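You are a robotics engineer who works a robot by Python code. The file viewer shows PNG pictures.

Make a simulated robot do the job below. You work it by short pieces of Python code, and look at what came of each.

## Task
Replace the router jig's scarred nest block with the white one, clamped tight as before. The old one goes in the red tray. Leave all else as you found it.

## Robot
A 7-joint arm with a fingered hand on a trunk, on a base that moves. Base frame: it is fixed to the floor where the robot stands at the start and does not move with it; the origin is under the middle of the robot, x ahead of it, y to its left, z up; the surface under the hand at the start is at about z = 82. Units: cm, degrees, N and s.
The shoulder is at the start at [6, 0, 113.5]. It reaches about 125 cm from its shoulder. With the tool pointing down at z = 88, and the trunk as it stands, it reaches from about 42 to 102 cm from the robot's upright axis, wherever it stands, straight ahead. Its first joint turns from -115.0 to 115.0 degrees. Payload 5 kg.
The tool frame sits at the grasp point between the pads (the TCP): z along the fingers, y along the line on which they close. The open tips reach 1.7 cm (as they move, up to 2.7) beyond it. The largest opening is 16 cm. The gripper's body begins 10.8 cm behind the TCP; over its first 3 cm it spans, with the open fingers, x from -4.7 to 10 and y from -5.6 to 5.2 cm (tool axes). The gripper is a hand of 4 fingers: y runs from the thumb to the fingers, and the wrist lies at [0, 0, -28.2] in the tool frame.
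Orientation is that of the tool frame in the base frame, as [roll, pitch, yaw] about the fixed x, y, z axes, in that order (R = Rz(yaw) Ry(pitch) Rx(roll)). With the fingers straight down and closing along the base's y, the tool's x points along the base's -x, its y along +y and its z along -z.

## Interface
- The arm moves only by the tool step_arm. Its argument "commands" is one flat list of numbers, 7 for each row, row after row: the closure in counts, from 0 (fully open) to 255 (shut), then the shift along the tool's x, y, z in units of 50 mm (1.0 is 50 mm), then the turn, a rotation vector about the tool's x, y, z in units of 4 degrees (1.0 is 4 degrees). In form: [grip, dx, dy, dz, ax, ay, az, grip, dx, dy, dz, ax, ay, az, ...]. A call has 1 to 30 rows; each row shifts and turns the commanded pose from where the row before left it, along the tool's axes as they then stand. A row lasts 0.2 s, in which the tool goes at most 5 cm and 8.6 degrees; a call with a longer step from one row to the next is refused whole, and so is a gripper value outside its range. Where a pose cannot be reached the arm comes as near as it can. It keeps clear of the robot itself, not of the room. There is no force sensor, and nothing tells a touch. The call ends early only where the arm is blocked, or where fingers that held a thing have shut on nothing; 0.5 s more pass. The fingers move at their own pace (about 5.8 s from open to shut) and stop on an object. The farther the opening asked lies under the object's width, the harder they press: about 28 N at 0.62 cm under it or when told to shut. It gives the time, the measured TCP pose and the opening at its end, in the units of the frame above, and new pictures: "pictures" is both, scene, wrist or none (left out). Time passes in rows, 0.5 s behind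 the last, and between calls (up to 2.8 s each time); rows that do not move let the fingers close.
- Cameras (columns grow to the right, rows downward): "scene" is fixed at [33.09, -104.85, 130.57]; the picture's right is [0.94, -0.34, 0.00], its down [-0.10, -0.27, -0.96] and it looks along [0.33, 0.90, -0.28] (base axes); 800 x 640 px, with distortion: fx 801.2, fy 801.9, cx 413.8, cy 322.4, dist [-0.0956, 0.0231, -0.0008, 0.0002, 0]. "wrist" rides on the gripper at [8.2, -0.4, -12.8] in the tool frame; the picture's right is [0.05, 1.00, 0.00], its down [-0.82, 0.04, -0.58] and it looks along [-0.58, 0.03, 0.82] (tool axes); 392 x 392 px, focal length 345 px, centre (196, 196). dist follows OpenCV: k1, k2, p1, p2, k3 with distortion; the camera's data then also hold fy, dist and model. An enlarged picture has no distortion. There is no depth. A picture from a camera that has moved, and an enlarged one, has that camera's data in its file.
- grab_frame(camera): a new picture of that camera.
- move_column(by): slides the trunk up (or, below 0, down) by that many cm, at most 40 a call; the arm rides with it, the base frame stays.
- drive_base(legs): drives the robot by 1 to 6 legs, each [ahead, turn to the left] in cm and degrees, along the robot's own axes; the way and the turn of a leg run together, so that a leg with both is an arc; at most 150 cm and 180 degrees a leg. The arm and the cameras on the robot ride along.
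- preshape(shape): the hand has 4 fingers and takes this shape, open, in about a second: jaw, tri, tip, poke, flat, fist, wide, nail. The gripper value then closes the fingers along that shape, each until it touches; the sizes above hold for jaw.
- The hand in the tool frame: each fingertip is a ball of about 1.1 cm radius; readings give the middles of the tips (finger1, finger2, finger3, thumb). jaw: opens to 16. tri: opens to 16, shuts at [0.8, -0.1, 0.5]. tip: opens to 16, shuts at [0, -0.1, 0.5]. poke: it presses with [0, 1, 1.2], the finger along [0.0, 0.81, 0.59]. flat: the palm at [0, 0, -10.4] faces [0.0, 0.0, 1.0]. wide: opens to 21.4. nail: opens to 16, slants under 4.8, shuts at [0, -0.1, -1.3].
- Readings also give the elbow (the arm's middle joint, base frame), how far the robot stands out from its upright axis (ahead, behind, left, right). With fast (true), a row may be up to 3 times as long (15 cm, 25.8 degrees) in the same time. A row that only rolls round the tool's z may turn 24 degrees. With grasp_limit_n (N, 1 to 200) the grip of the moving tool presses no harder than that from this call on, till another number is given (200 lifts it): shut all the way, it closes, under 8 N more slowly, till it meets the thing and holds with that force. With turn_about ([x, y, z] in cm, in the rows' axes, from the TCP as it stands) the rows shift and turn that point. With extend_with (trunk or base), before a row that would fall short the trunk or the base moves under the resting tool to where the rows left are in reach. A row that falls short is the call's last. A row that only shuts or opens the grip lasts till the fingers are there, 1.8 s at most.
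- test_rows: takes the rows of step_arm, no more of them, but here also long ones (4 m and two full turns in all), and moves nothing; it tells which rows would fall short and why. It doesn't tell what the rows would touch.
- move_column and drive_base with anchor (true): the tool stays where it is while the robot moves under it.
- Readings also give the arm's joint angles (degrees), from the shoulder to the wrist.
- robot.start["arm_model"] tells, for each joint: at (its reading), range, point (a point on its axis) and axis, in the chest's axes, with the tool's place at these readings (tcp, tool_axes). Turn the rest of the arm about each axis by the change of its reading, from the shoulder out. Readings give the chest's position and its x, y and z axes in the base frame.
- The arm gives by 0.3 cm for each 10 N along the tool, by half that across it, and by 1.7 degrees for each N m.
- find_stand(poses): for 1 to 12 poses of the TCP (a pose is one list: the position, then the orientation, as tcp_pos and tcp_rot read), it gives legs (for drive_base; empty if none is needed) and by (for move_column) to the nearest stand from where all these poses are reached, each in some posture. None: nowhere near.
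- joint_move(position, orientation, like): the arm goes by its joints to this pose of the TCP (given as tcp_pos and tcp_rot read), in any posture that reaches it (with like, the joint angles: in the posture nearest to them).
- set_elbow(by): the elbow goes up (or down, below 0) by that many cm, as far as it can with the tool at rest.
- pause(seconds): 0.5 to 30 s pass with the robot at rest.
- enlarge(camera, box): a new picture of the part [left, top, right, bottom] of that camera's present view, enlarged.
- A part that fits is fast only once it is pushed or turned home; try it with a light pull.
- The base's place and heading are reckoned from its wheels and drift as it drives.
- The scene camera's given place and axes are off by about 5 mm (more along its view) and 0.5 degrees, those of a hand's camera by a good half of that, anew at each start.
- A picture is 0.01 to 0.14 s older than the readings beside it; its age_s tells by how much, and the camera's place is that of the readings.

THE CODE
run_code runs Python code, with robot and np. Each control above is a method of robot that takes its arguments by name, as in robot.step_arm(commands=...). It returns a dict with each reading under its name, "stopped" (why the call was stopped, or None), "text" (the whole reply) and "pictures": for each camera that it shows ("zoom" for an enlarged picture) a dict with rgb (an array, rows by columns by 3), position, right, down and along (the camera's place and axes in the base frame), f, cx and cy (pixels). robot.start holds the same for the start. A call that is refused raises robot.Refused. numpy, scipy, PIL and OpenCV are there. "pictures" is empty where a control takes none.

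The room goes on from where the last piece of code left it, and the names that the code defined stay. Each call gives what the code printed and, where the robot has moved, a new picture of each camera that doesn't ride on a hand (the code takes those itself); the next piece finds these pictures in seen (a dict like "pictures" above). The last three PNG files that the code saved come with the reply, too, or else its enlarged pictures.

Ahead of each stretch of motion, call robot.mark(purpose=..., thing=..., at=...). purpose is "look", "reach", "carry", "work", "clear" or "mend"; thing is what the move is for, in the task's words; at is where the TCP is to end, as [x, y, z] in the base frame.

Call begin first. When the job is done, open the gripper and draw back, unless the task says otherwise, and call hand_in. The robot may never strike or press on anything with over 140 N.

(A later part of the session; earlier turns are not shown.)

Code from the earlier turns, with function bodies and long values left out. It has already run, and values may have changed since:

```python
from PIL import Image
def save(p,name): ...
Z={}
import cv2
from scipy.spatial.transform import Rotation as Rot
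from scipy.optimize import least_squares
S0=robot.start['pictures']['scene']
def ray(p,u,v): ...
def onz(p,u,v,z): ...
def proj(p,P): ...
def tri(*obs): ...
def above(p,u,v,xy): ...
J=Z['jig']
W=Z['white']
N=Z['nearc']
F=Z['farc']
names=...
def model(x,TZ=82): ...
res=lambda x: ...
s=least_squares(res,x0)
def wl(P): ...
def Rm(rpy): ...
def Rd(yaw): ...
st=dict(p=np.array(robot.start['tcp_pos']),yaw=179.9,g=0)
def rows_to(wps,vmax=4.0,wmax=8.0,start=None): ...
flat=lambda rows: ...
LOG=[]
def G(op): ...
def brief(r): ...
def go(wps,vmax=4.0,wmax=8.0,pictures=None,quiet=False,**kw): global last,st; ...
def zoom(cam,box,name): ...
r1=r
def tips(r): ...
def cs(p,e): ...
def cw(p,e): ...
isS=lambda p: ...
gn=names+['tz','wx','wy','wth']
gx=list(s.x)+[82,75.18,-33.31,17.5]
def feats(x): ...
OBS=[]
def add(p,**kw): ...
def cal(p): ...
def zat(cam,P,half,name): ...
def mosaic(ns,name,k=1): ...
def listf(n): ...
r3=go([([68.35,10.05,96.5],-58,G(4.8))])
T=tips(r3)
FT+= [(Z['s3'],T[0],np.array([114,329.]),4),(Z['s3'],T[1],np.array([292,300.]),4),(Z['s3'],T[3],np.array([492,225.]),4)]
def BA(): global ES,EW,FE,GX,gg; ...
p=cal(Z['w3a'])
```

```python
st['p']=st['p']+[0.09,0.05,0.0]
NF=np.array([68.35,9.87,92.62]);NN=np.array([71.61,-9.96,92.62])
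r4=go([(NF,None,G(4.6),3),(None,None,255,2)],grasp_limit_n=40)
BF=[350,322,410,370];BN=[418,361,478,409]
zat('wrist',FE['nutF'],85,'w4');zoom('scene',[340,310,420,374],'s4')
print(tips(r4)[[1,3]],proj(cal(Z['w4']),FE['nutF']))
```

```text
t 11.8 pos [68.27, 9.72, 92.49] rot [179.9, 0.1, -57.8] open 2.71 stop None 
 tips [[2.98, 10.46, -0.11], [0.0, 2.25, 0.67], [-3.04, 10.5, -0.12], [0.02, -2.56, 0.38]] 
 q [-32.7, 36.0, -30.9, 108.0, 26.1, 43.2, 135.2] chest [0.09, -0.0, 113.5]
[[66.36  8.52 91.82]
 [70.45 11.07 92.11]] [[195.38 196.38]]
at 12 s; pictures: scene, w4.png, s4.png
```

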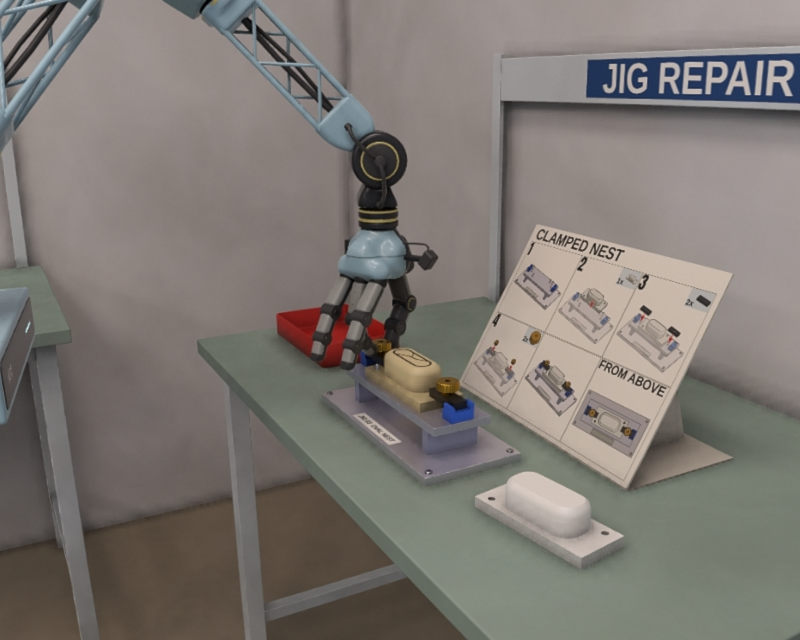

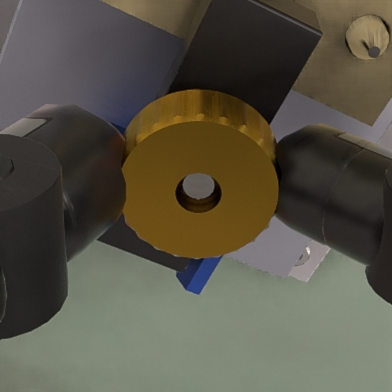

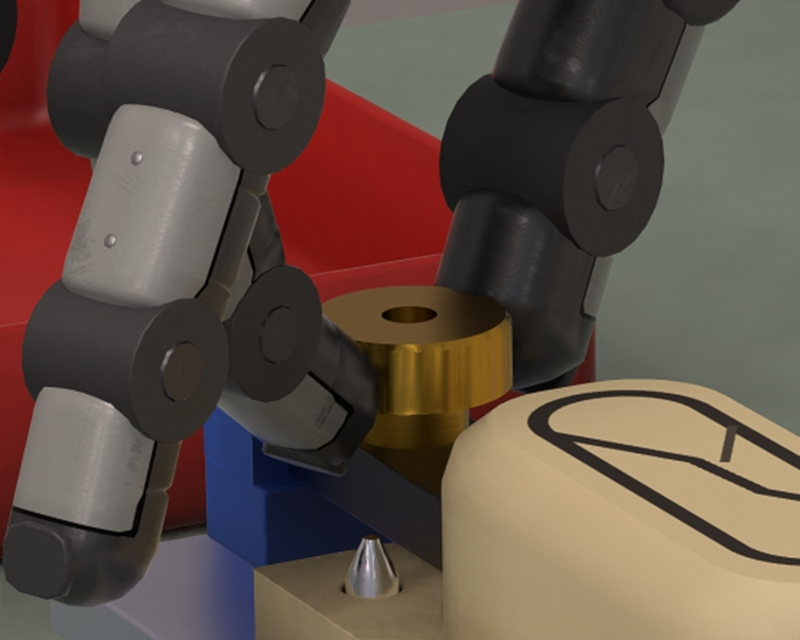

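```python
robot.mark(purpose='work',thing='far thumb nut of the clamp',at=list(NF))
r5=go([(None,-38,None,3)])
zat('wrist',FE['nutF'],85,'w5');mosaic(['w4','w5'],'m',2);zoom('scene',[340,310,420,374],'s5')
print(tips(r5)[[1,3]],proj(cal(Z['w5']),FE['nutF']))
```

```text
t 12.8 pos [68.3, 9.71, 92.48] rot [179.9, 0.2, -37.9] open 2.67 stop None 
 tips [[3.03, 9.52, 0.44], [0.0, 2.25, 0.67], [-3.02, 9.53, 0.44], [0.02, -2.56, 0.38]] 
 q [-29.1, 34.9, -26.0, 107.9, 21.9, 42.3, 118.5] chest [0.07, -0.0, 113.51]
[[66.92  7.94 91.81]
 [69.89 11.72 92.1 ]] [[195.08 196.6 ]]
at 13 s; pictures: scene, w5.png, m.png, s5.png
```

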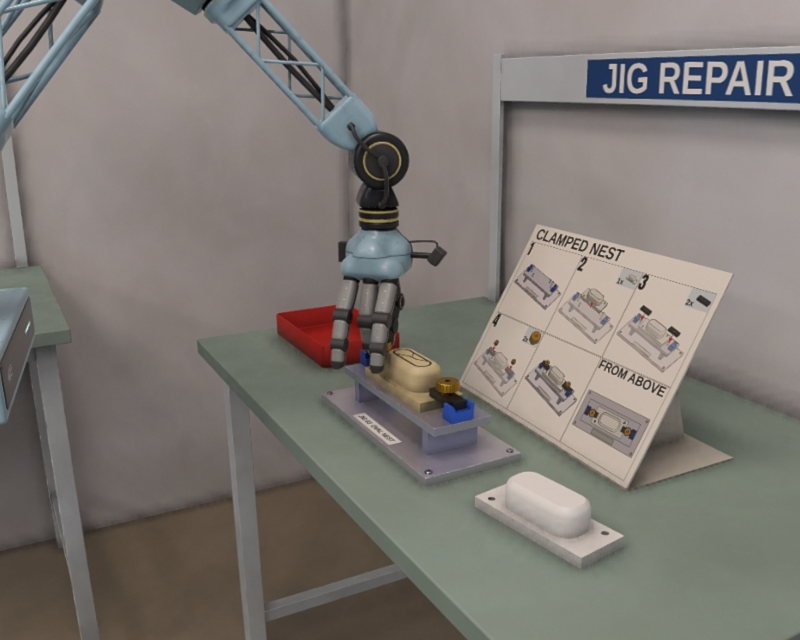

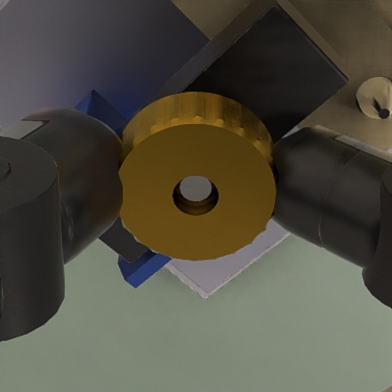

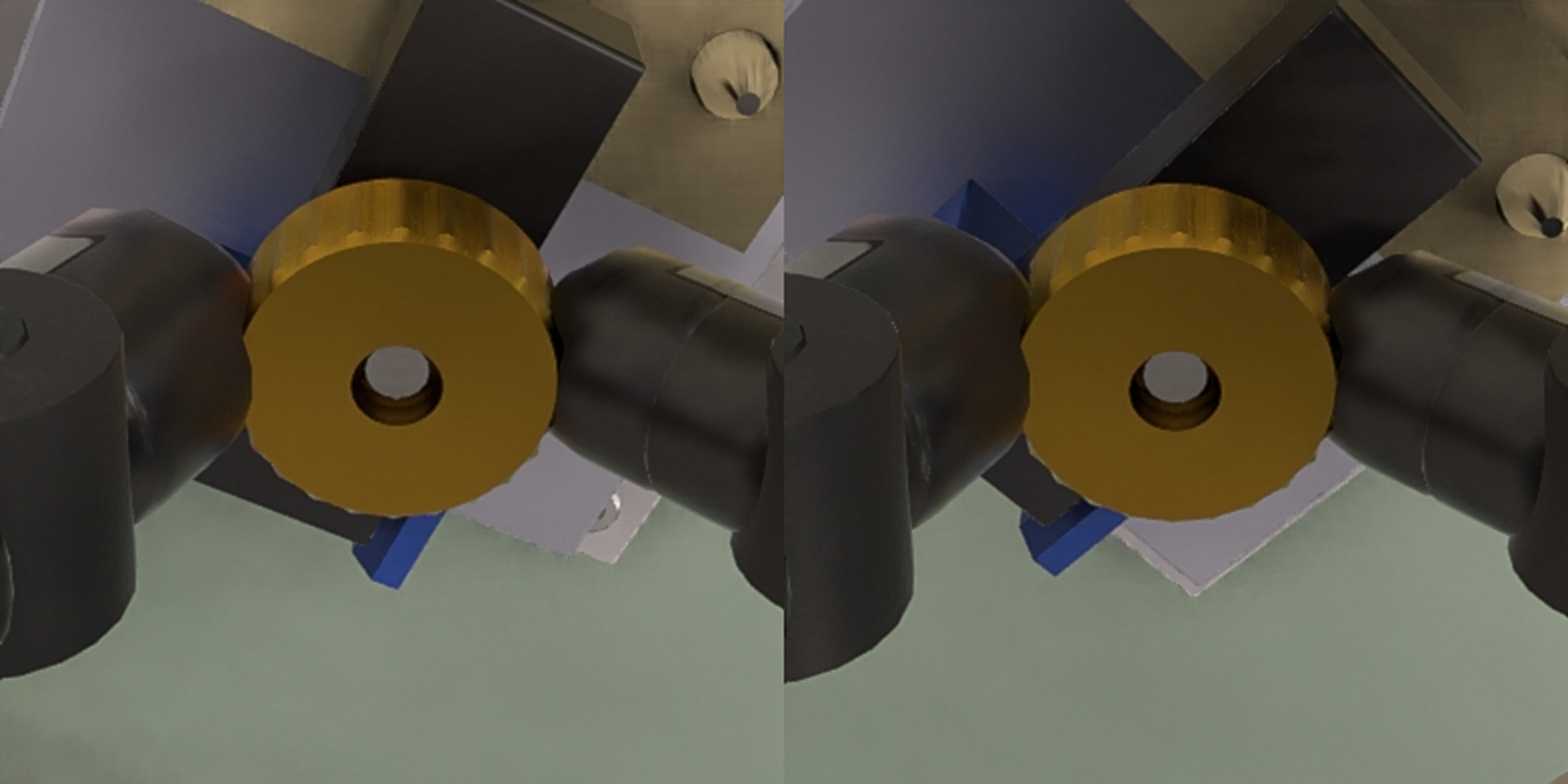

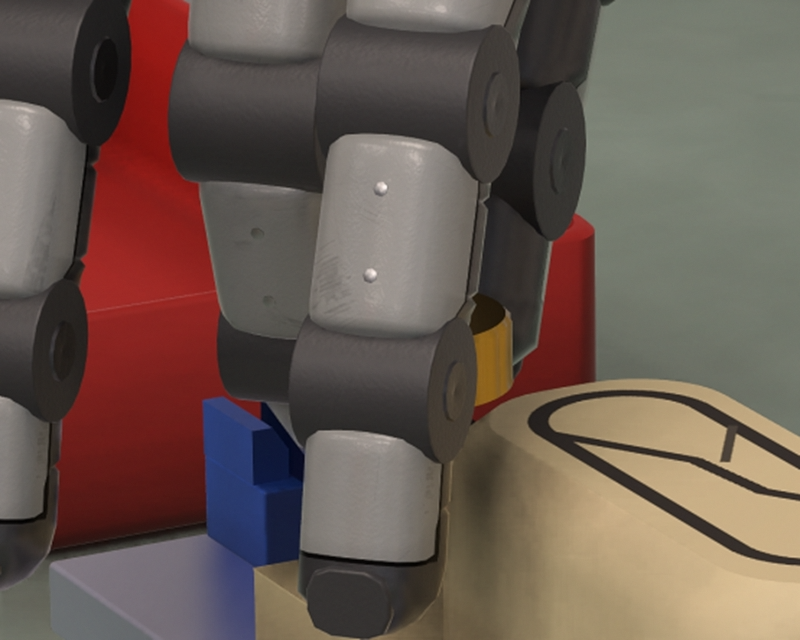

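```python
NF=np.array([68.37,9.9,93.0])
r6=go([(None,None,G(4.4),1),(NF+[0,0,2.7],None,None,2),(None,58,None,4),(NF,None,None,2),(None,None,255,2)])
zat('wrist',FE['nutF'],85,'w6');zoom('scene',[340,310,420,374],'s6')
print(tips(r6),proj(cal(Z['w6']),FE['nutF']))
```

```text
t 18.5 pos [68.28, 9.86, 92.94] rot [-180.0, 0.3, 58.1] open 2.8 stop None 
 tips [[3.02, 9.58, 0.38], [-0.03, 2.3, 0.6], [-3.01, 9.67, 0.39], [-0.03, -2.52, 0.26]] 
 q [-12.3, 32.1, -4.1, 107.8, 3.1, 40.4, 38.4] chest [0.09, -0.01, 113.49]
[[78.01  7.36 92.54]
 [70.22  8.62 92.34]
 [74.9   2.19 92.57]
 [66.12 11.17 92.68]] [[196.37 194.98]]
at 19 s; pictures: scene, w6.png, s6.png
```

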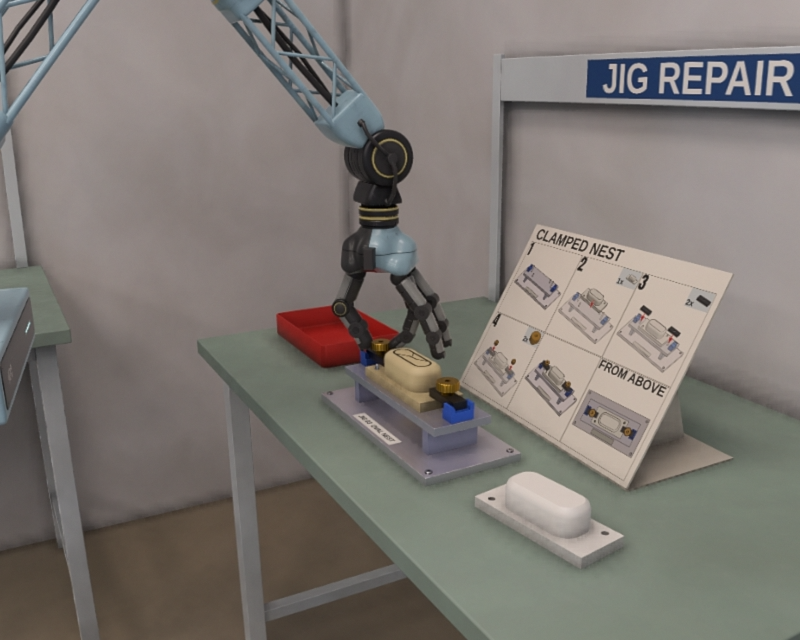

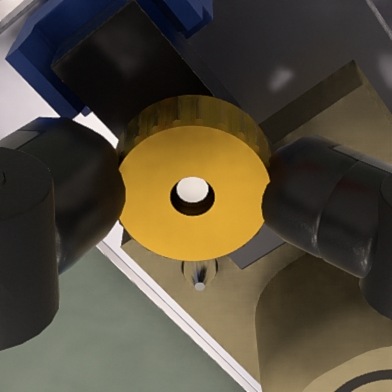

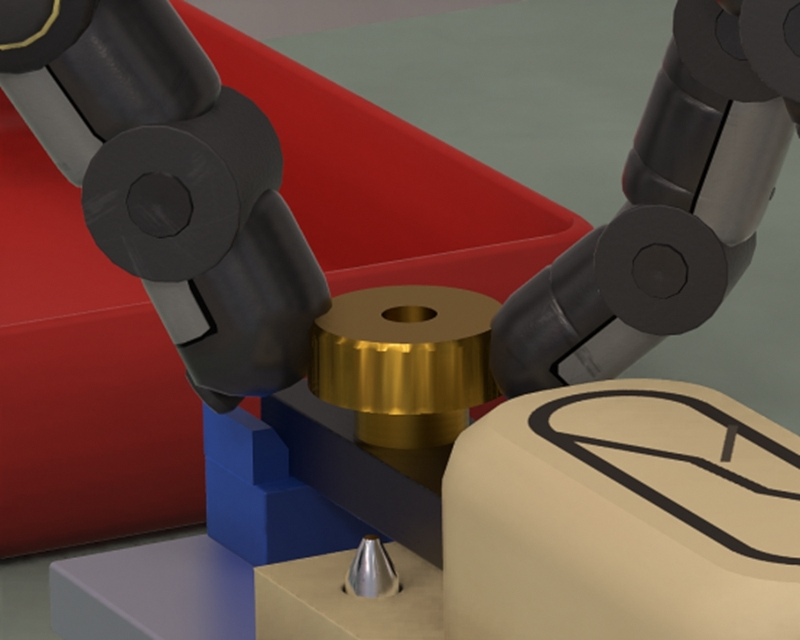

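```python
rows,_=rows_to([(None,318,None,13)]);print(robot.test_rows(commands=flat(rows))['text'])
r7=go([(None,278,None,12)])
zat('wrist',FE['nutF'],85,'w7');zoom('scene',[340,310,420,374],'s7')
print(tips(r7),proj(cal(Z['w7']),FE['nutF']))
```

```text
every row is in reach
fingertips at the last pose, as now bent (base frame): [[64.1, 0.7, 92.6], [66.7, 8.1, 92.4], [59.6, 4.7, 92.6], [70.0, 11.7, 92.7]]
t 21.4 pos [68.42, 9.88, 92.99] rot [179.8, -0.3, -81.5] open 2.78 stop None 
 tips [[3.03, 9.45, 0.34], [-0.03, 2.3, 0.6], [-3.03, 9.53, 0.31], [-0.03, -2.52, 0.26]] 
 q [27.0, 42.2, 48.7, 107.7, -41.6, 49.9, -145.4] chest [0.1, -0.02, 113.5]
[[59.52  5.48 92.7 ]
 [66.14  9.57 92.4 ]
 [58.55 11.47 92.7 ]
 [70.91 10.28 92.72]] [[195.88 196.24]]
at 21 s; pictures: scene, w7.png, s7.png
```

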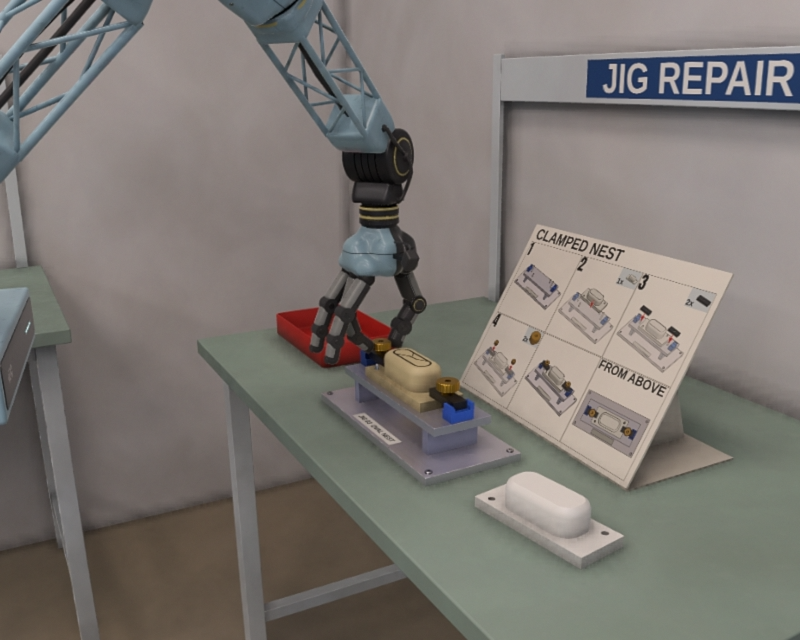

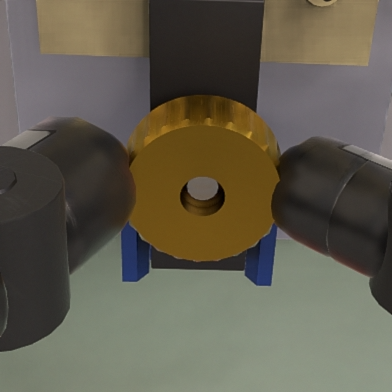

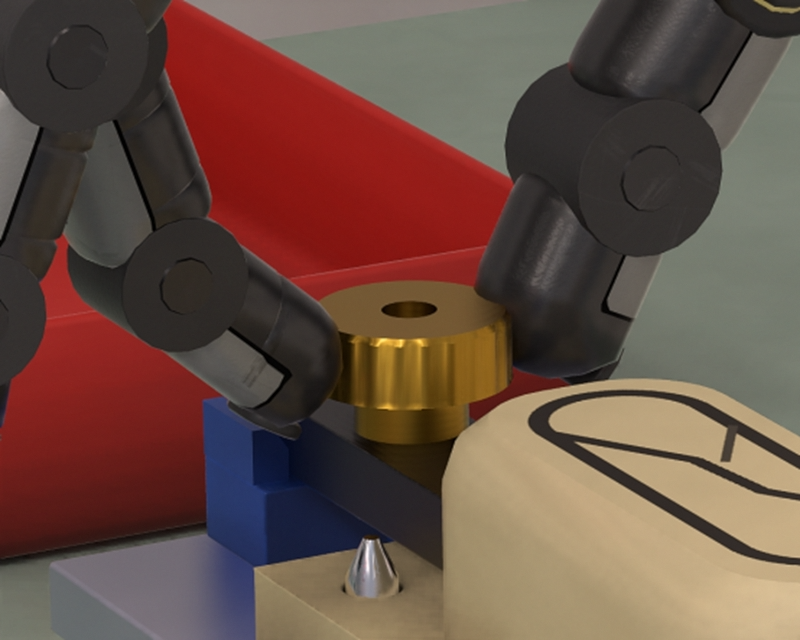

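```python
BF=[340,310,420,374]
def shift(ref,p,c,h=(32,14),R=(40,120)):
    a=cv2.cvtColor(ref['rgb'],cv2.COLOR_RGB2GRAY).astype(np.float32);b=cv2.cvtColor(p['rgb'],cv2.COLOR_RGB2GRAY).astype(np.float32)
    t=a[c[1]-h[1]:c[1]+h[1],c[0]-h[0]:c[0]+h[0]];w=b[c[1]-h[1]-R[1]:c[1]+h[1]+R[1],c[0]-h[0]-R[0]:c[0]+h[0]+R[0]]
    m=cv2.matchTemplate(w,t,cv2.TM_CCOEFF_NORMED);j,i=np.unravel_index(m[1:-1,1:-1].argmax(),m[1:-1,1:-1].shape);j+=1;i+=1
    sub=lambda a,b,c:0.5*(a-c)/(a-2*b+c)
    return i+sub(*m[j,i-1:i+2])-R[0],j+sub(*m[j-1:j+2,i])-R[1],m[j,i]
def rise(which,name='s'):
    ref,box,c=(Z['s4'],BF,(409,315)) if which=='F' else (Z['nearc'],[410,365,490,429],(378,157))
    p=zoom('scene',box,name);du,dv,q=shift(ref,p,c)
    P=FE['nut'+which];k=(proj(cal(p),P+[0,0,1])-proj(cal(p),P))[0];kx=(proj(cal(p),P+p['right'])-proj(cal(p),P))[0]
    x,z=np.linalg.solve(np.c_[kx,k],[du,dv]);print('nut',which,'rise %.3f side %.3f match %.2f'%(z,x,q));return z
rise('F')
r8=go([(NF+[0,0,0.28],318,None,5)])
rise('F','s8');zat('wrist',FE['nutF'],85,'w8')
```

```text
nut F rise 0.085 side -0.003 match 0.97
t 22.9 pos [68.36, 9.86, 92.97] rot [-180.0, 0.1, -42.1] open 2.69 stop None 
 tips [[3.03, 9.45, 0.34], [-0.03, 2.3, 0.6], [-3.03, 9.53, 0.31], [-0.03, -2.52, 0.26]] 
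 q [37.9, 55.4, 68.4, 107.9, -59.6, 62.5, -172.4] chest [0.09, 0.01, 113.54]
nut F rise 0.047 side -0.515 match 0.47
at 23 s; pictures: scene, s.png, s8.png, w8.png
```

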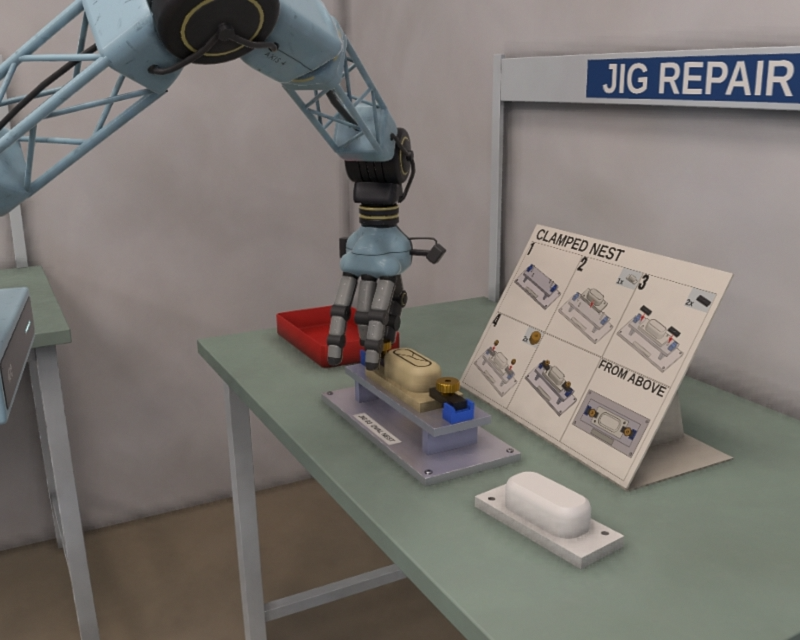

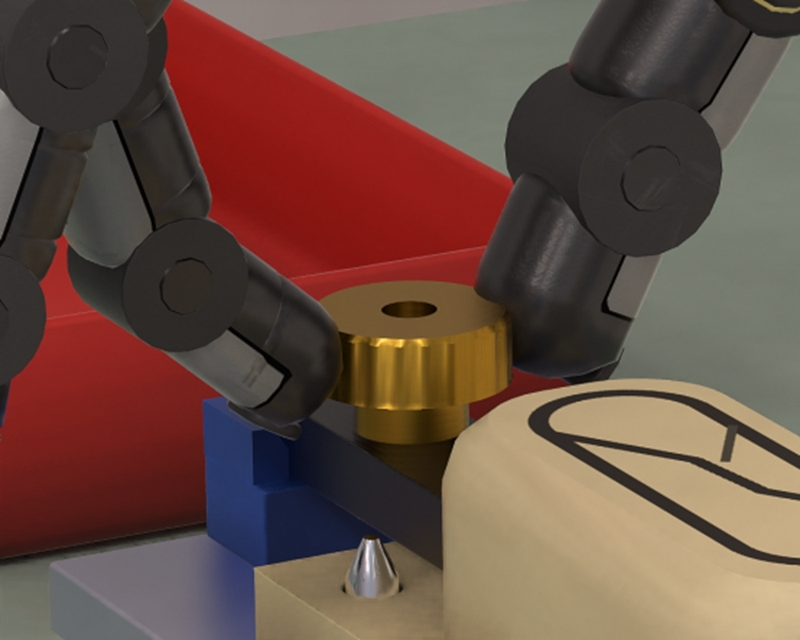

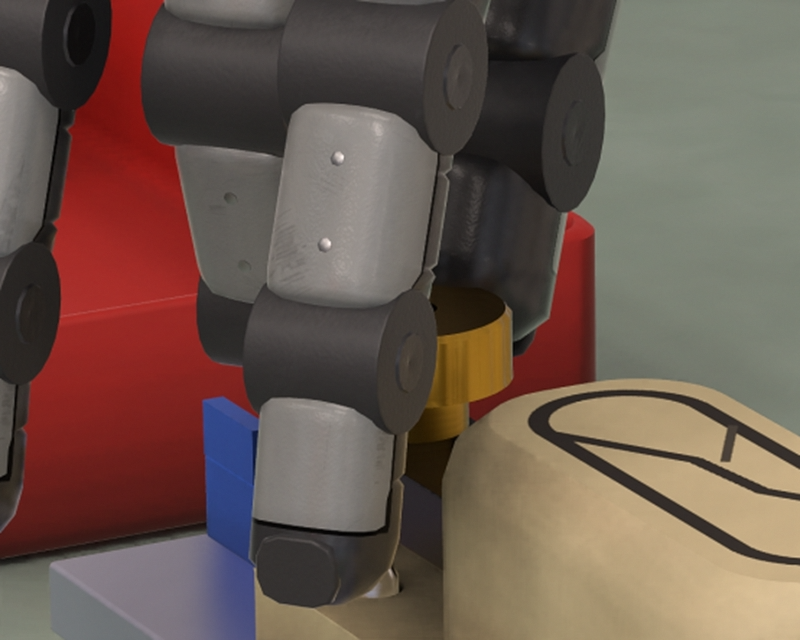

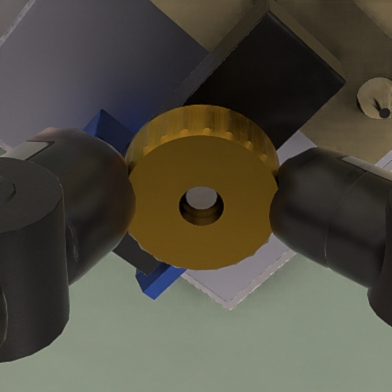

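```python
def stroke(C,zg,y0,y1,dz,op=4.3):
    C=np.array([C[0],C[1],zg])
    nb=int(np.ceil((abs(st['yaw']-y0)-8)/23.9));sg=np.sign(y1-y0)
    nf=int(np.ceil((abs(y1-y0)-8)/21))
    return go([(None,None,G(op),1),(None,y0+sg*8,None,nb),(C,y0,None,1),(None,None,255,2),(None,y1-sg*8,None,nf),(C+[0,0,dz],y1,None,1)])
turnF=280
r9=stroke(NF,92.95,56,284,0.4);turnF+=228
rise('F','s9');zat('wrist',FE['nutF'],85,'w9')
```

```text
t 31.2 pos [68.44, 9.93, 93.06] rot [179.9, -0.1, -75.5] open 2.8 stop None 
 tips [[2.98, 9.35, 0.46], [-0.02, 2.28, 0.5], [-3.09, 9.41, 0.42], [-0.03, -2.52, 0.26]] 
 q [35.6, 51.0, 63.4, 107.8, -54.7, 58.5, -142.0] chest [0.08, 0.07, 113.26]
nut F rise 0.177 side -0.003 match 0.96
at 31 s; pictures: scene, s9.png, w9.png
```

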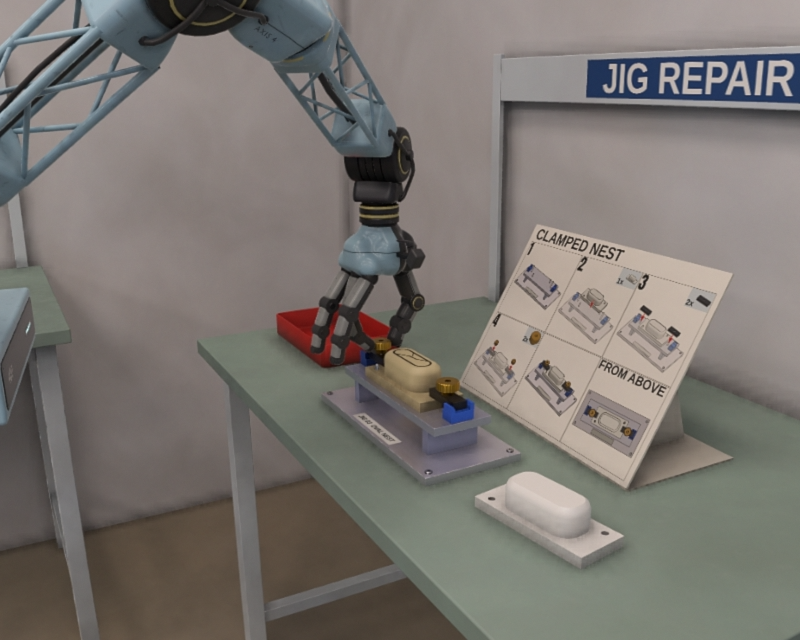

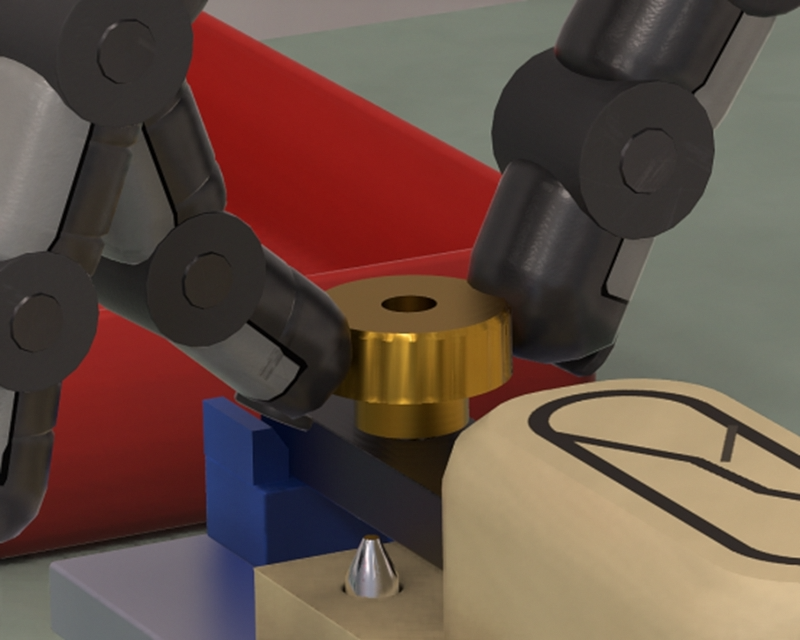

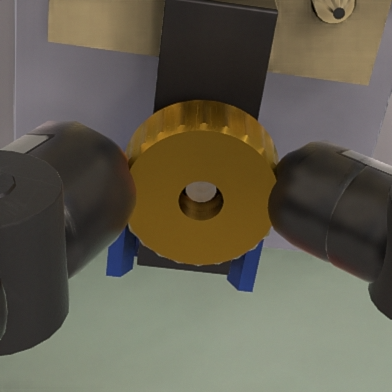

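```python
h=0.177
for i in range(3):
    r=stroke(NF,92.82+h,56,284,0.4);turnF+=228
    h=rise('F','s9');print(turnF,'expected',turnF/360*.125)
    if r['stopped'] or abs(h-turnF/360*.125)>0.04:break
zat('wrist',FE['nutF'],85,'w9')
```

```text
t 39.1 pos [68.47, 9.97, 93.13] rot [180.0, 0.1, -75.4] open 2.57 stop None 
 tips [[3.04, 9.6, 0.4], [-0.06, 2.27, 0.64], [-3.04, 10.62, -0.02], [0.04, -2.51, 0.41]] 
 q [35.9, 51.6, 64.1, 107.8, -55.3, 58.8, -141.7] chest [-0.05, -0.0, 113.55]
nut F rise 0.257 side -0.004 match 0.96
736 expected 0.25555555555555554
t 47.3 pos [68.39, 9.84, 93.14] rot [179.9, 0.2, -75.5] open 2.75 stop None 
 tips [[2.95, 9.73, 0.38], [-0.06, 2.27, 0.64], [-2.94, 9.48, 0.37], [0.04, -2.51, 0.41]] 
 q [35.9, 51.4, 63.9, 107.7, -54.8, 58.8, -142.0] chest [-0.04, -0.02, 113.5]
nut F rise 0.336 side -0.004 match 0.95
964 expected 0.3347222222222222
t 55.4 pos [68.51, 9.93, 93.33] rot [-179.9, 0.0, -75.7] open 2.62 stop None 
 tips [[3.04, 9.49, 0.48], [-0.06, 2.27, 0.64], [-2.98, 9.33, 0.4], [-0.02, -2.46, 0.37]] 
 q [36.2, 51.8, 64.7, 107.8, -55.7, 59.3, -141.2] chest [0.03, 0.06, 113.41]
nut F rise 0.415 side -0.003 match 0.95
1192 expected 0.41388888888888886
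at 55 s; pictures: scene, s9.png, w9.png
```

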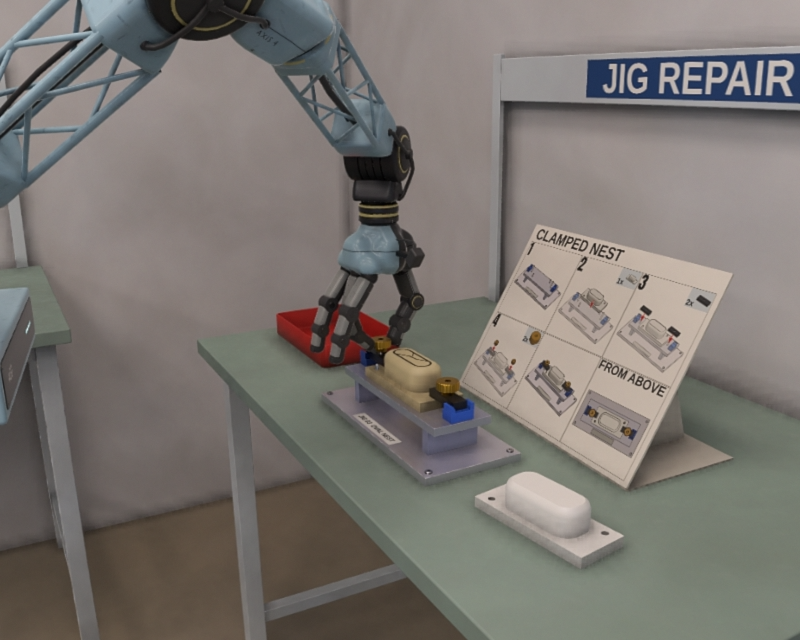

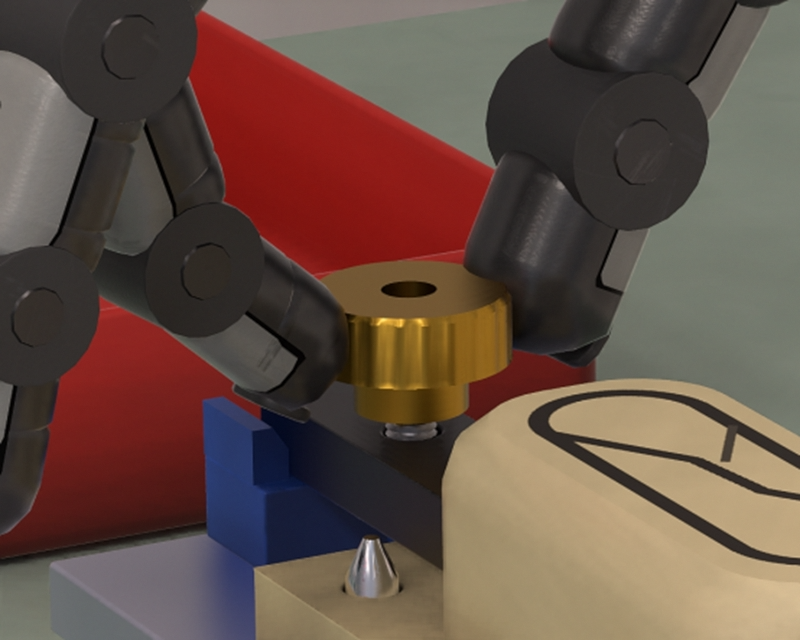

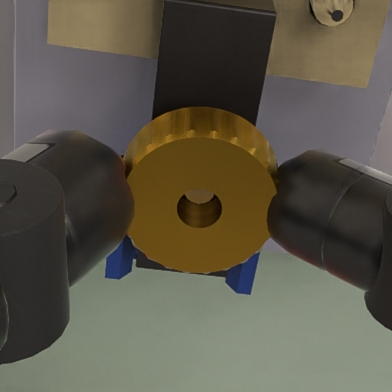

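```python
for i in range(4):
    r=stroke(NF,92.7+h,56,284,0.4);turnF+=228
    h=rise('F','s9');print(turnF,'expected',turnF/360*.125)
    if r['stopped'] or abs(h-turnF/360*.125)>0.03:break
zat('wrist',FE['nutF'],85,'w9')
```

```text
t 63.5 pos [68.46, 9.9, 93.29] rot [-180.0, 0.2, -75.4] open 2.75 stop None 
 tips [[2.98, 9.4, 0.57], [-0.06, 2.27, 0.64], [-3.0, 9.59, 0.46], [0.04, -2.47, 0.25]] 
 q [36.4, 52.0, 64.8, 107.9, -55.8, 59.2, -141.5] chest [0.01, 0.0, 113.6]
nut F rise 0.495 side -0.003 match 0.96
1420 expected 0.4930555555555556
t 71.7 pos [68.23, 9.83, 93.61] rot [179.9, 0.1, -75.9] open 2.8 stop None 
 tips [[3.04, 9.52, 0.48], [-0.06, 2.27, 0.64], [-3.08, 9.65, 0.37], [0.04, -2.47, 0.25]] 
 q [36.4, 51.5, 64.9, 107.8, -55.2, 59.5, -141.3] chest [-0.04, -0.06, 113.46]
nut F rise 1.050 side -0.072 match 0.95
1648 expected 0.5722222222222222
at 72 s; pictures: scene, s9.png, w9.png
```

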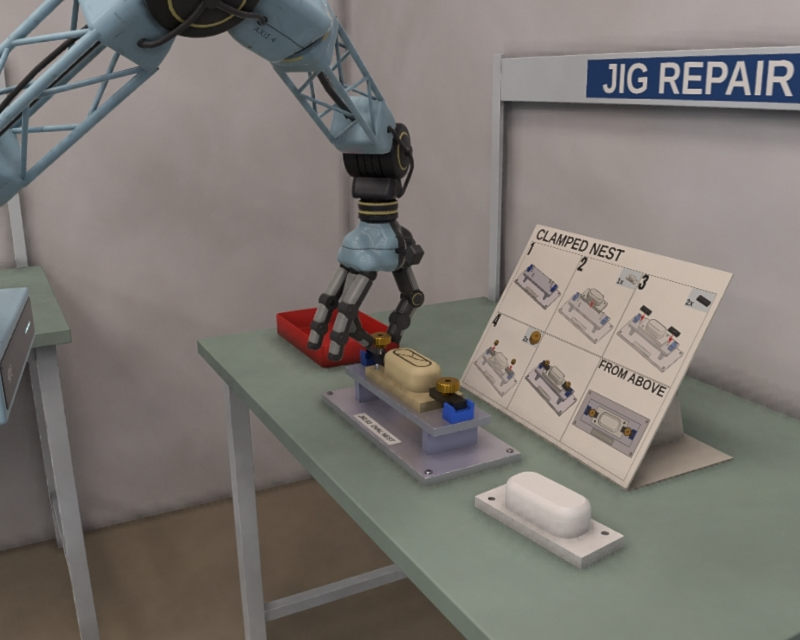

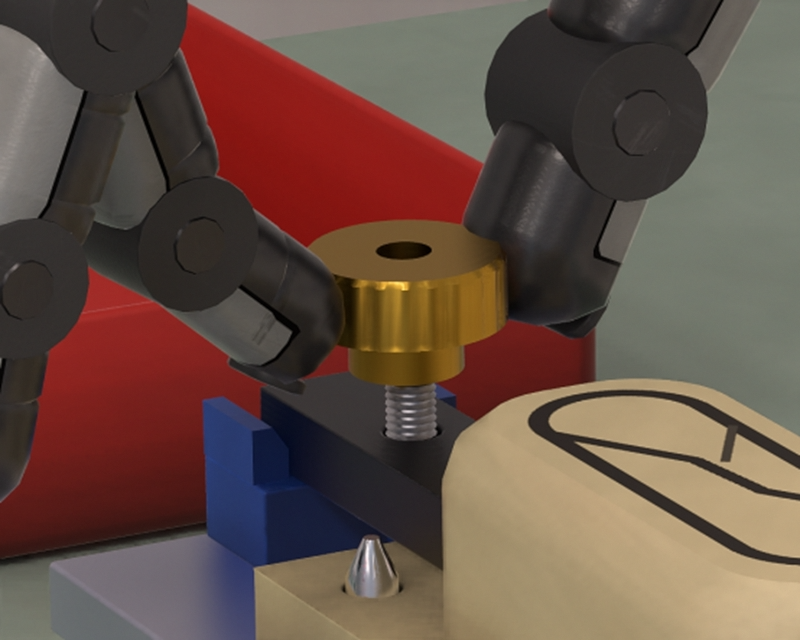

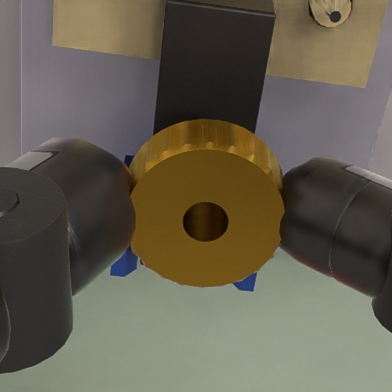

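```python
def JP(u,v,z):
    t=np.radians(gg['th']);return np.array([gg['cx']-u*np.sin(t)+v*np.cos(t),gg['cy']+u*np.cos(t)+v*np.sin(t),z])
def path(pts,yaw=None,grip=None,rad=3.0,v=3.5,w=8.2,pre=0.0,post=0.0,start=None):
    """rounded polyline from the present pose, as one-row waypoints; no turning over the first pre / last post cm"""
    s=start or st;P=[s['p']]+[np.array(p,float) for p in pts];y0=s['yaw'];y1=y0 if yaw is None else yaw
    D=[P[0]]
    for i in range(1,len(P)-1):
        a,b=P[i-1]-P[i],P[i+1]-P[i];la,lb=np.linalg.norm(a),np.linalg.norm(b)
        ra=min(rad,la-pre if i==1 else la/2);rb=min(rad,lb-post if i==len(P)-2 else lb/2)
        A,B=P[i]+a/la*ra,P[i]+b/lb*rb
        D+=[(1-t)**2*A+2*t*(1-t)*P[i]+t*t*B for t in np.linspace(0,1,12)]
    D=np.array(D+[P[-1]]);L=np.r_[0,np.cumsum(np.linalg.norm(np.diff(D,axis=0),axis=1))]
    at=lambda l:np.array([np.interp(l,L,D[:,k]) for k in range(3)])
    out=[];M=L[-1]-pre-post
    if pre>0: n=int(np.ceil(pre/1.0));out+=[(at(pre*(i+1)/n),y0,grip,1) for i in range(n)]
    n=int(np.ceil(max(M*1.3/v,abs(y1-y0)/w,1)))
    for i in range(1,n+1):
        t=i/n;e=0.4*t+0.6*(3*t*t-2*t**3);out.append((at(pre+M*e),y0+(y1-y0)*t,grip,1))
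    if post>0: n=int(np.ceil(post/0.9));out+=[(at(pre+M+post*(i+1)/n),y1,grip,1) for i in range(n)]
    return out
PNF=JP(23,-10,83.85)
robot.mark(purpose='carry',thing='far thumb nut of the clamp',at=list(PNF))
r=go(path([st['p']+[0,0,3],JP(19,-7,96),PNF+[0,0,5],PNF],yaw=189,pre=1.5,post=1.5))
zat('wrist',PNF,85,'w10');zat('scene',PNF,36,'s10')
```

```text
t 75.4 pos [56.39, 20.95, 83.91] rot [-180.0, -0.4, -171.0] open 2.8 stop None 
 tips [[3.04, 9.52, 0.48], [-0.06, 2.27, 0.64], [-3.08, 9.65, 0.37], [0.04, -2.47, 0.25]] 
 q [8.5, 41.0, 37.9, 121.3, -46.5, 33.6, -35.6] chest [-0.05, -0.06, 113.49]
at 75 s; pictures: scene, w10.png, s10.png
```

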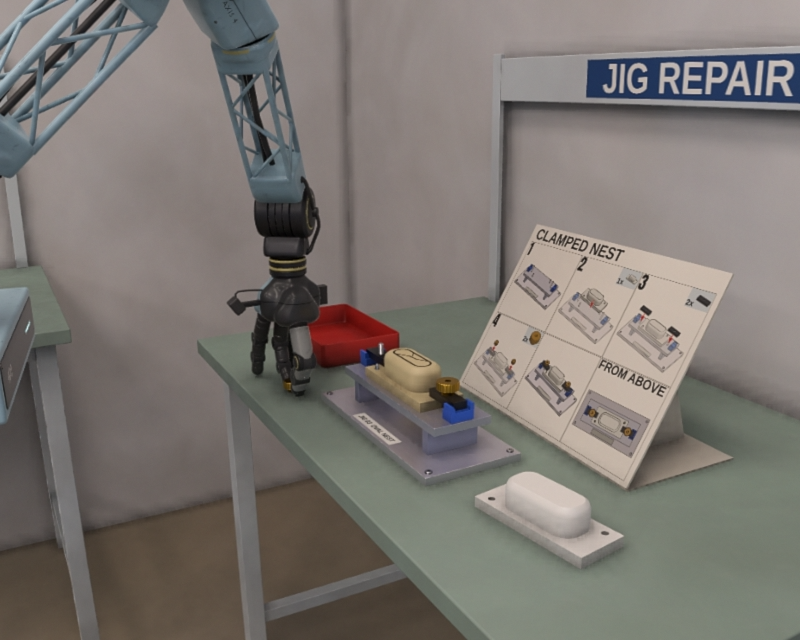

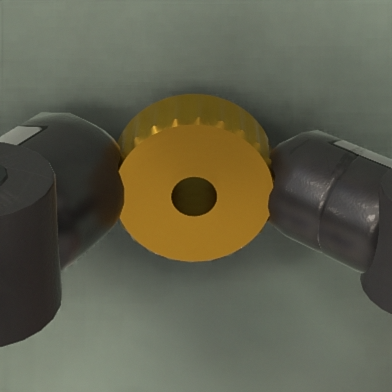

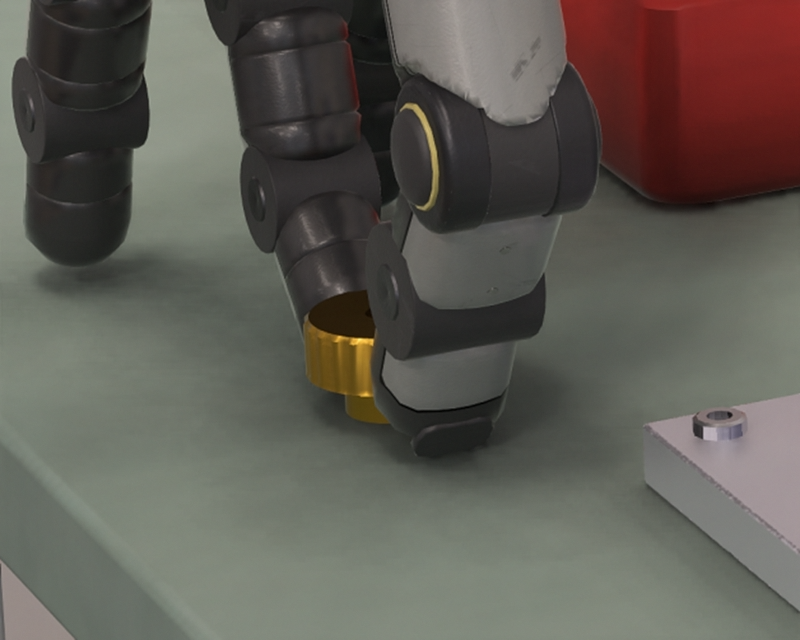

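```python
rr=LOG[-2];T=tips(rr);p=cal(Z['s9']);print(rr['tcp_pos'],T[[1,3]],proj(p,T[[1,3]]))
print('nails',above(p,294,388,T[1]),above(p,583,333,T[3]+[0.6,0.15,0]))
robot.mark(purpose='clear',thing='far thumb nut of the clamp',at=list(PNF+[0,0,3]))
r=go([(None,None,G(4.3),1),(PNF+[0,0,2.5],None,None,2)],quiet=True)
SF=JP(10.05,0,91.3)
robot.mark(purpose='reach',thing='far clamp strap',at=list(SF))
r=go(path([PNF+[0,0,9],JP(14,-3,97),SF+[0,0,3.2]],yaw=99.3,grip=G(3.8)))
zat('wrist',JP(10,0,90.5),85,'w11');zoom('scene',BF,'s11');zat('scene',PNF,24,'s11n');listf('w11')
print(proj(cal(Z['s11n']),[*PNF[:2],83.95]),proj(cal(Z['w11']),JP(10.05,0,92.4)))
```

```text
[68.23, 9.83, 93.61] [[66.01  9.34 92.97]
 [70.63 10.39 93.36]] [[274.88 325.43]
 [536.81 251.12]]
nails [66.28  9.26 91.95] [71.42 10.48 91.88]
t 80.0 pos [68.31, 9.93, 94.63] rot [180.0, -0.2, 99.1] open 3.71 stop None 
 tips [[3.02, 12.48, -1.44], [0.01, 2.96, 0.58], [-2.95, 12.28, -1.38], [0.05, -3.12, 0.37]] 
 q [9.8, 32.6, 24.2, 107.6, -18.5, 43.6, 15.5] chest [-0.04, -0.06, 113.44]
w11 {'nutF': (195, 240), 'pinF': (99, 304), 'holeF': (102, 287), 'k0FL': (62, 205), 'k1FL': (55, 229), 'si1FL': (147, 313), 'si0FL': (149, 288), 'so1FL': (151, 59), 'hi0FL': (127, 93), 'ho1FL': (122, 11), 'k0FR': (321, 217), 'k1FR': (328, 241), 'si1FR': (231, 316), 'si0FR': (229, 292), 'so1FR': (254, 64), 'ho0FR': (279, 5), 'hi0FR': (270, 100), 'ho1FR': (285, 20)}
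[[396.56 306.71]] [[195.03 232.29]]
at 80 s; pictures: scene, w11.png, s11.png, s11n.png
```

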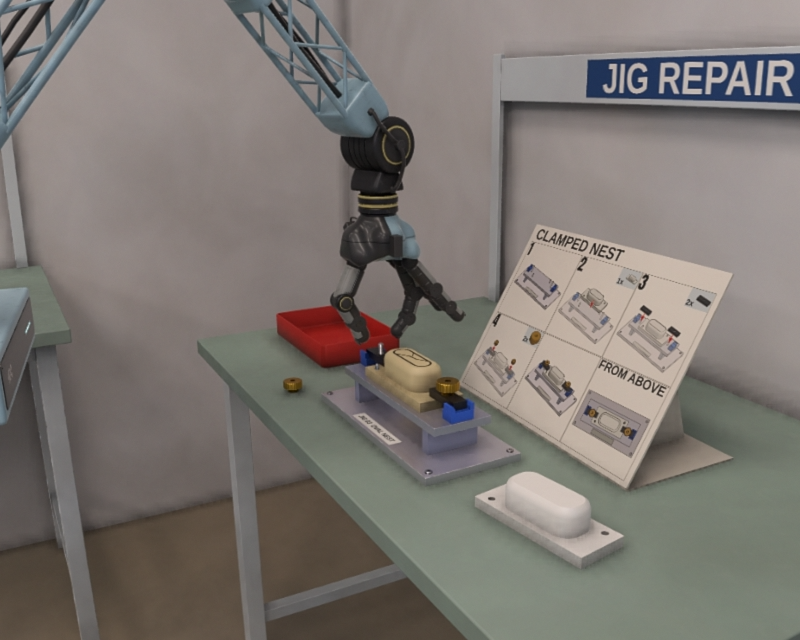

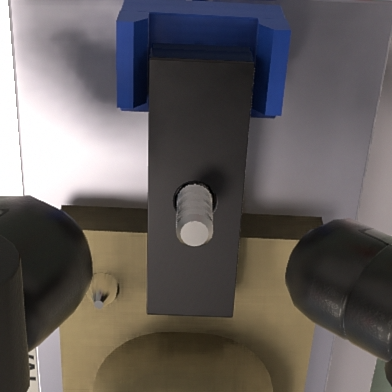

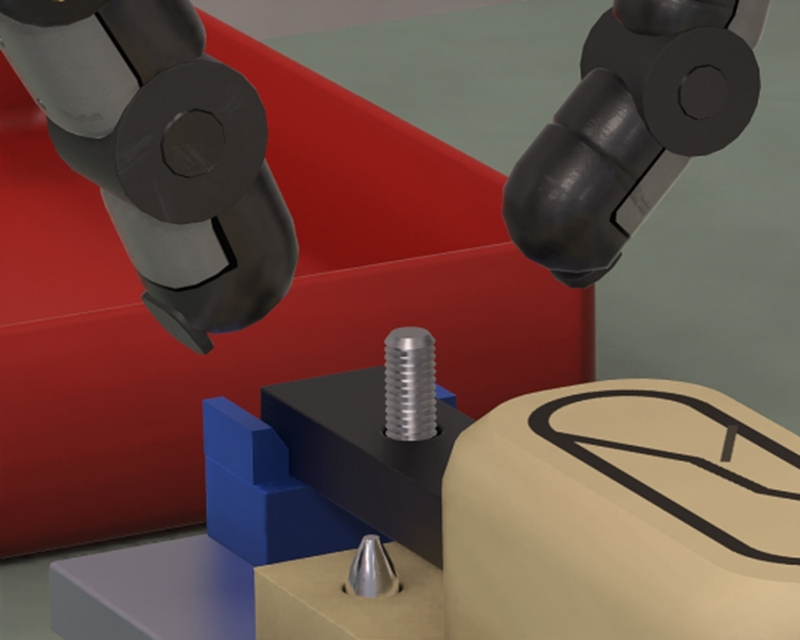

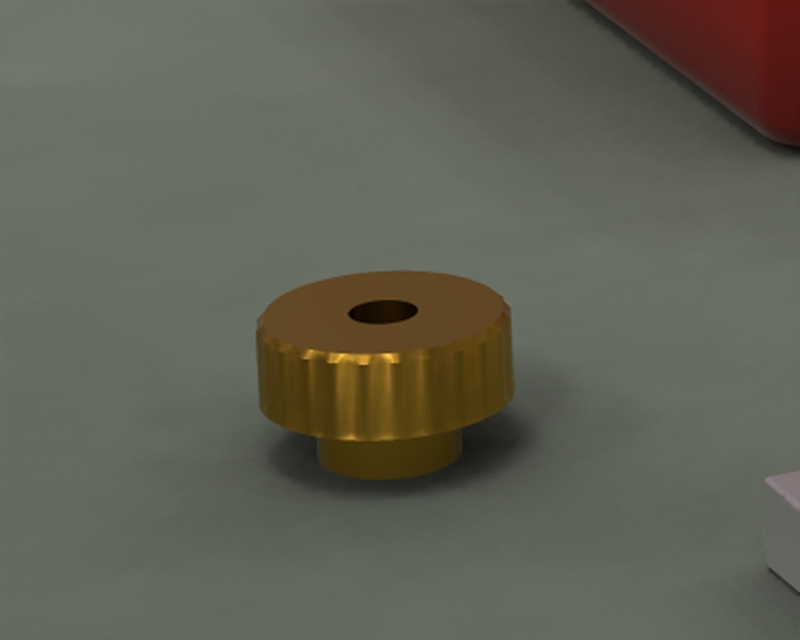

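```python
SF=JP(10.05,0,91.15)
r=go([(SF,None,None,3),(None,None,255,2)],grasp_limit_n=16)
zat('wrist',JP(10,0,90.5),85,'w12');zoom('scene',BF,'s12')
```

```text
t 82.8 pos [68.34, 9.8, 91.33] rot [179.9, -0.1, 99.3] open 1.87 stop None 
 tips [[2.98, 10.55, -0.13], [0.02, 2.06, 0.52], [-3.04, 10.7, -0.18], [0.03, -2.08, 0.45]] 
 q [8.7, 35.2, 22.6, 108.3, -20.0, 40.2, 16.4] chest [-0.04, -0.05, 113.44]
at 83 s; pictures: scene, w12.png, s12.png
```

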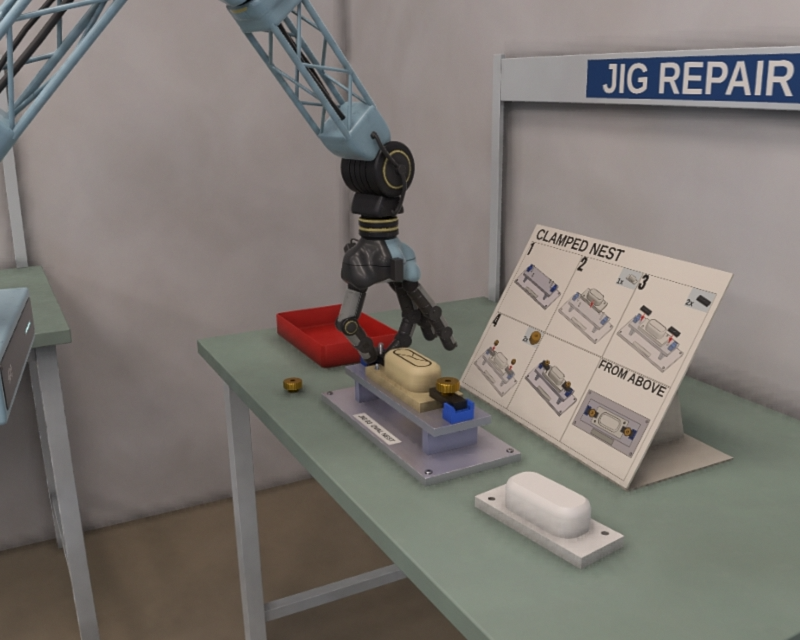

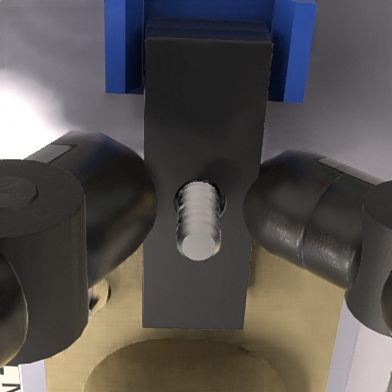

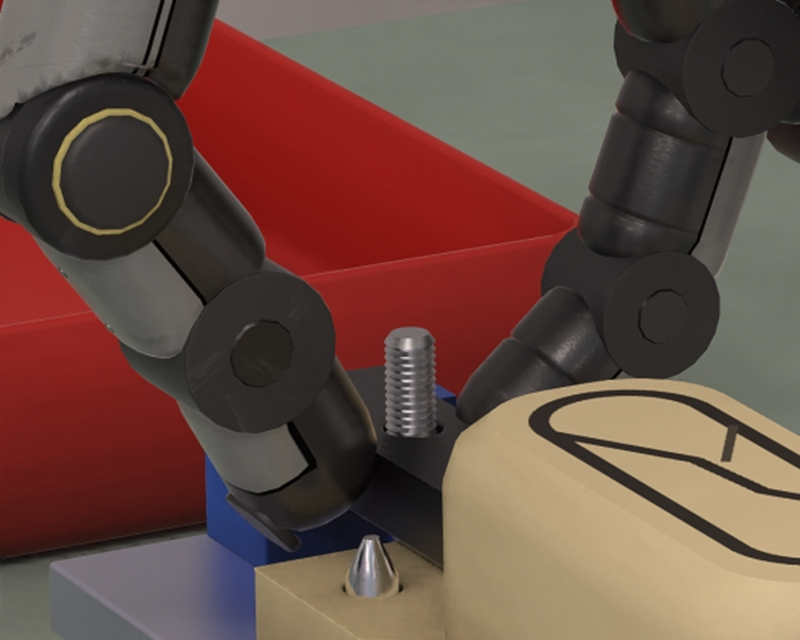

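```python
PSF=JP(23.5,-2,83.7)
robot.mark(purpose='carry',thing='far clamp strap',at=list(PSF))
r=go([(SF+[0,0,3.8],None,None,5)])
zat('wrist',np.array(r['tcp_pos'])-[0,0,0.8],85,'w13');zoom('scene',BF,'s13')
```

```text
t 84.4 pos [68.26, 9.81, 95.1] rot [179.9, -0.1, 99.3] open 1.87 stop None 
 tips [[3.07, 9.3, 0.49], [0.02, 2.06, 0.52], [-2.87, 9.42, 0.35], [0.03, -2.08, 0.45]] 
 q [10.6, 32.3, 25.0, 107.6, -18.9, 44.0, 15.4] chest [-0.03, -0.05, 113.41]
at 84 s; pictures: scene, w13.png, s13.png
```

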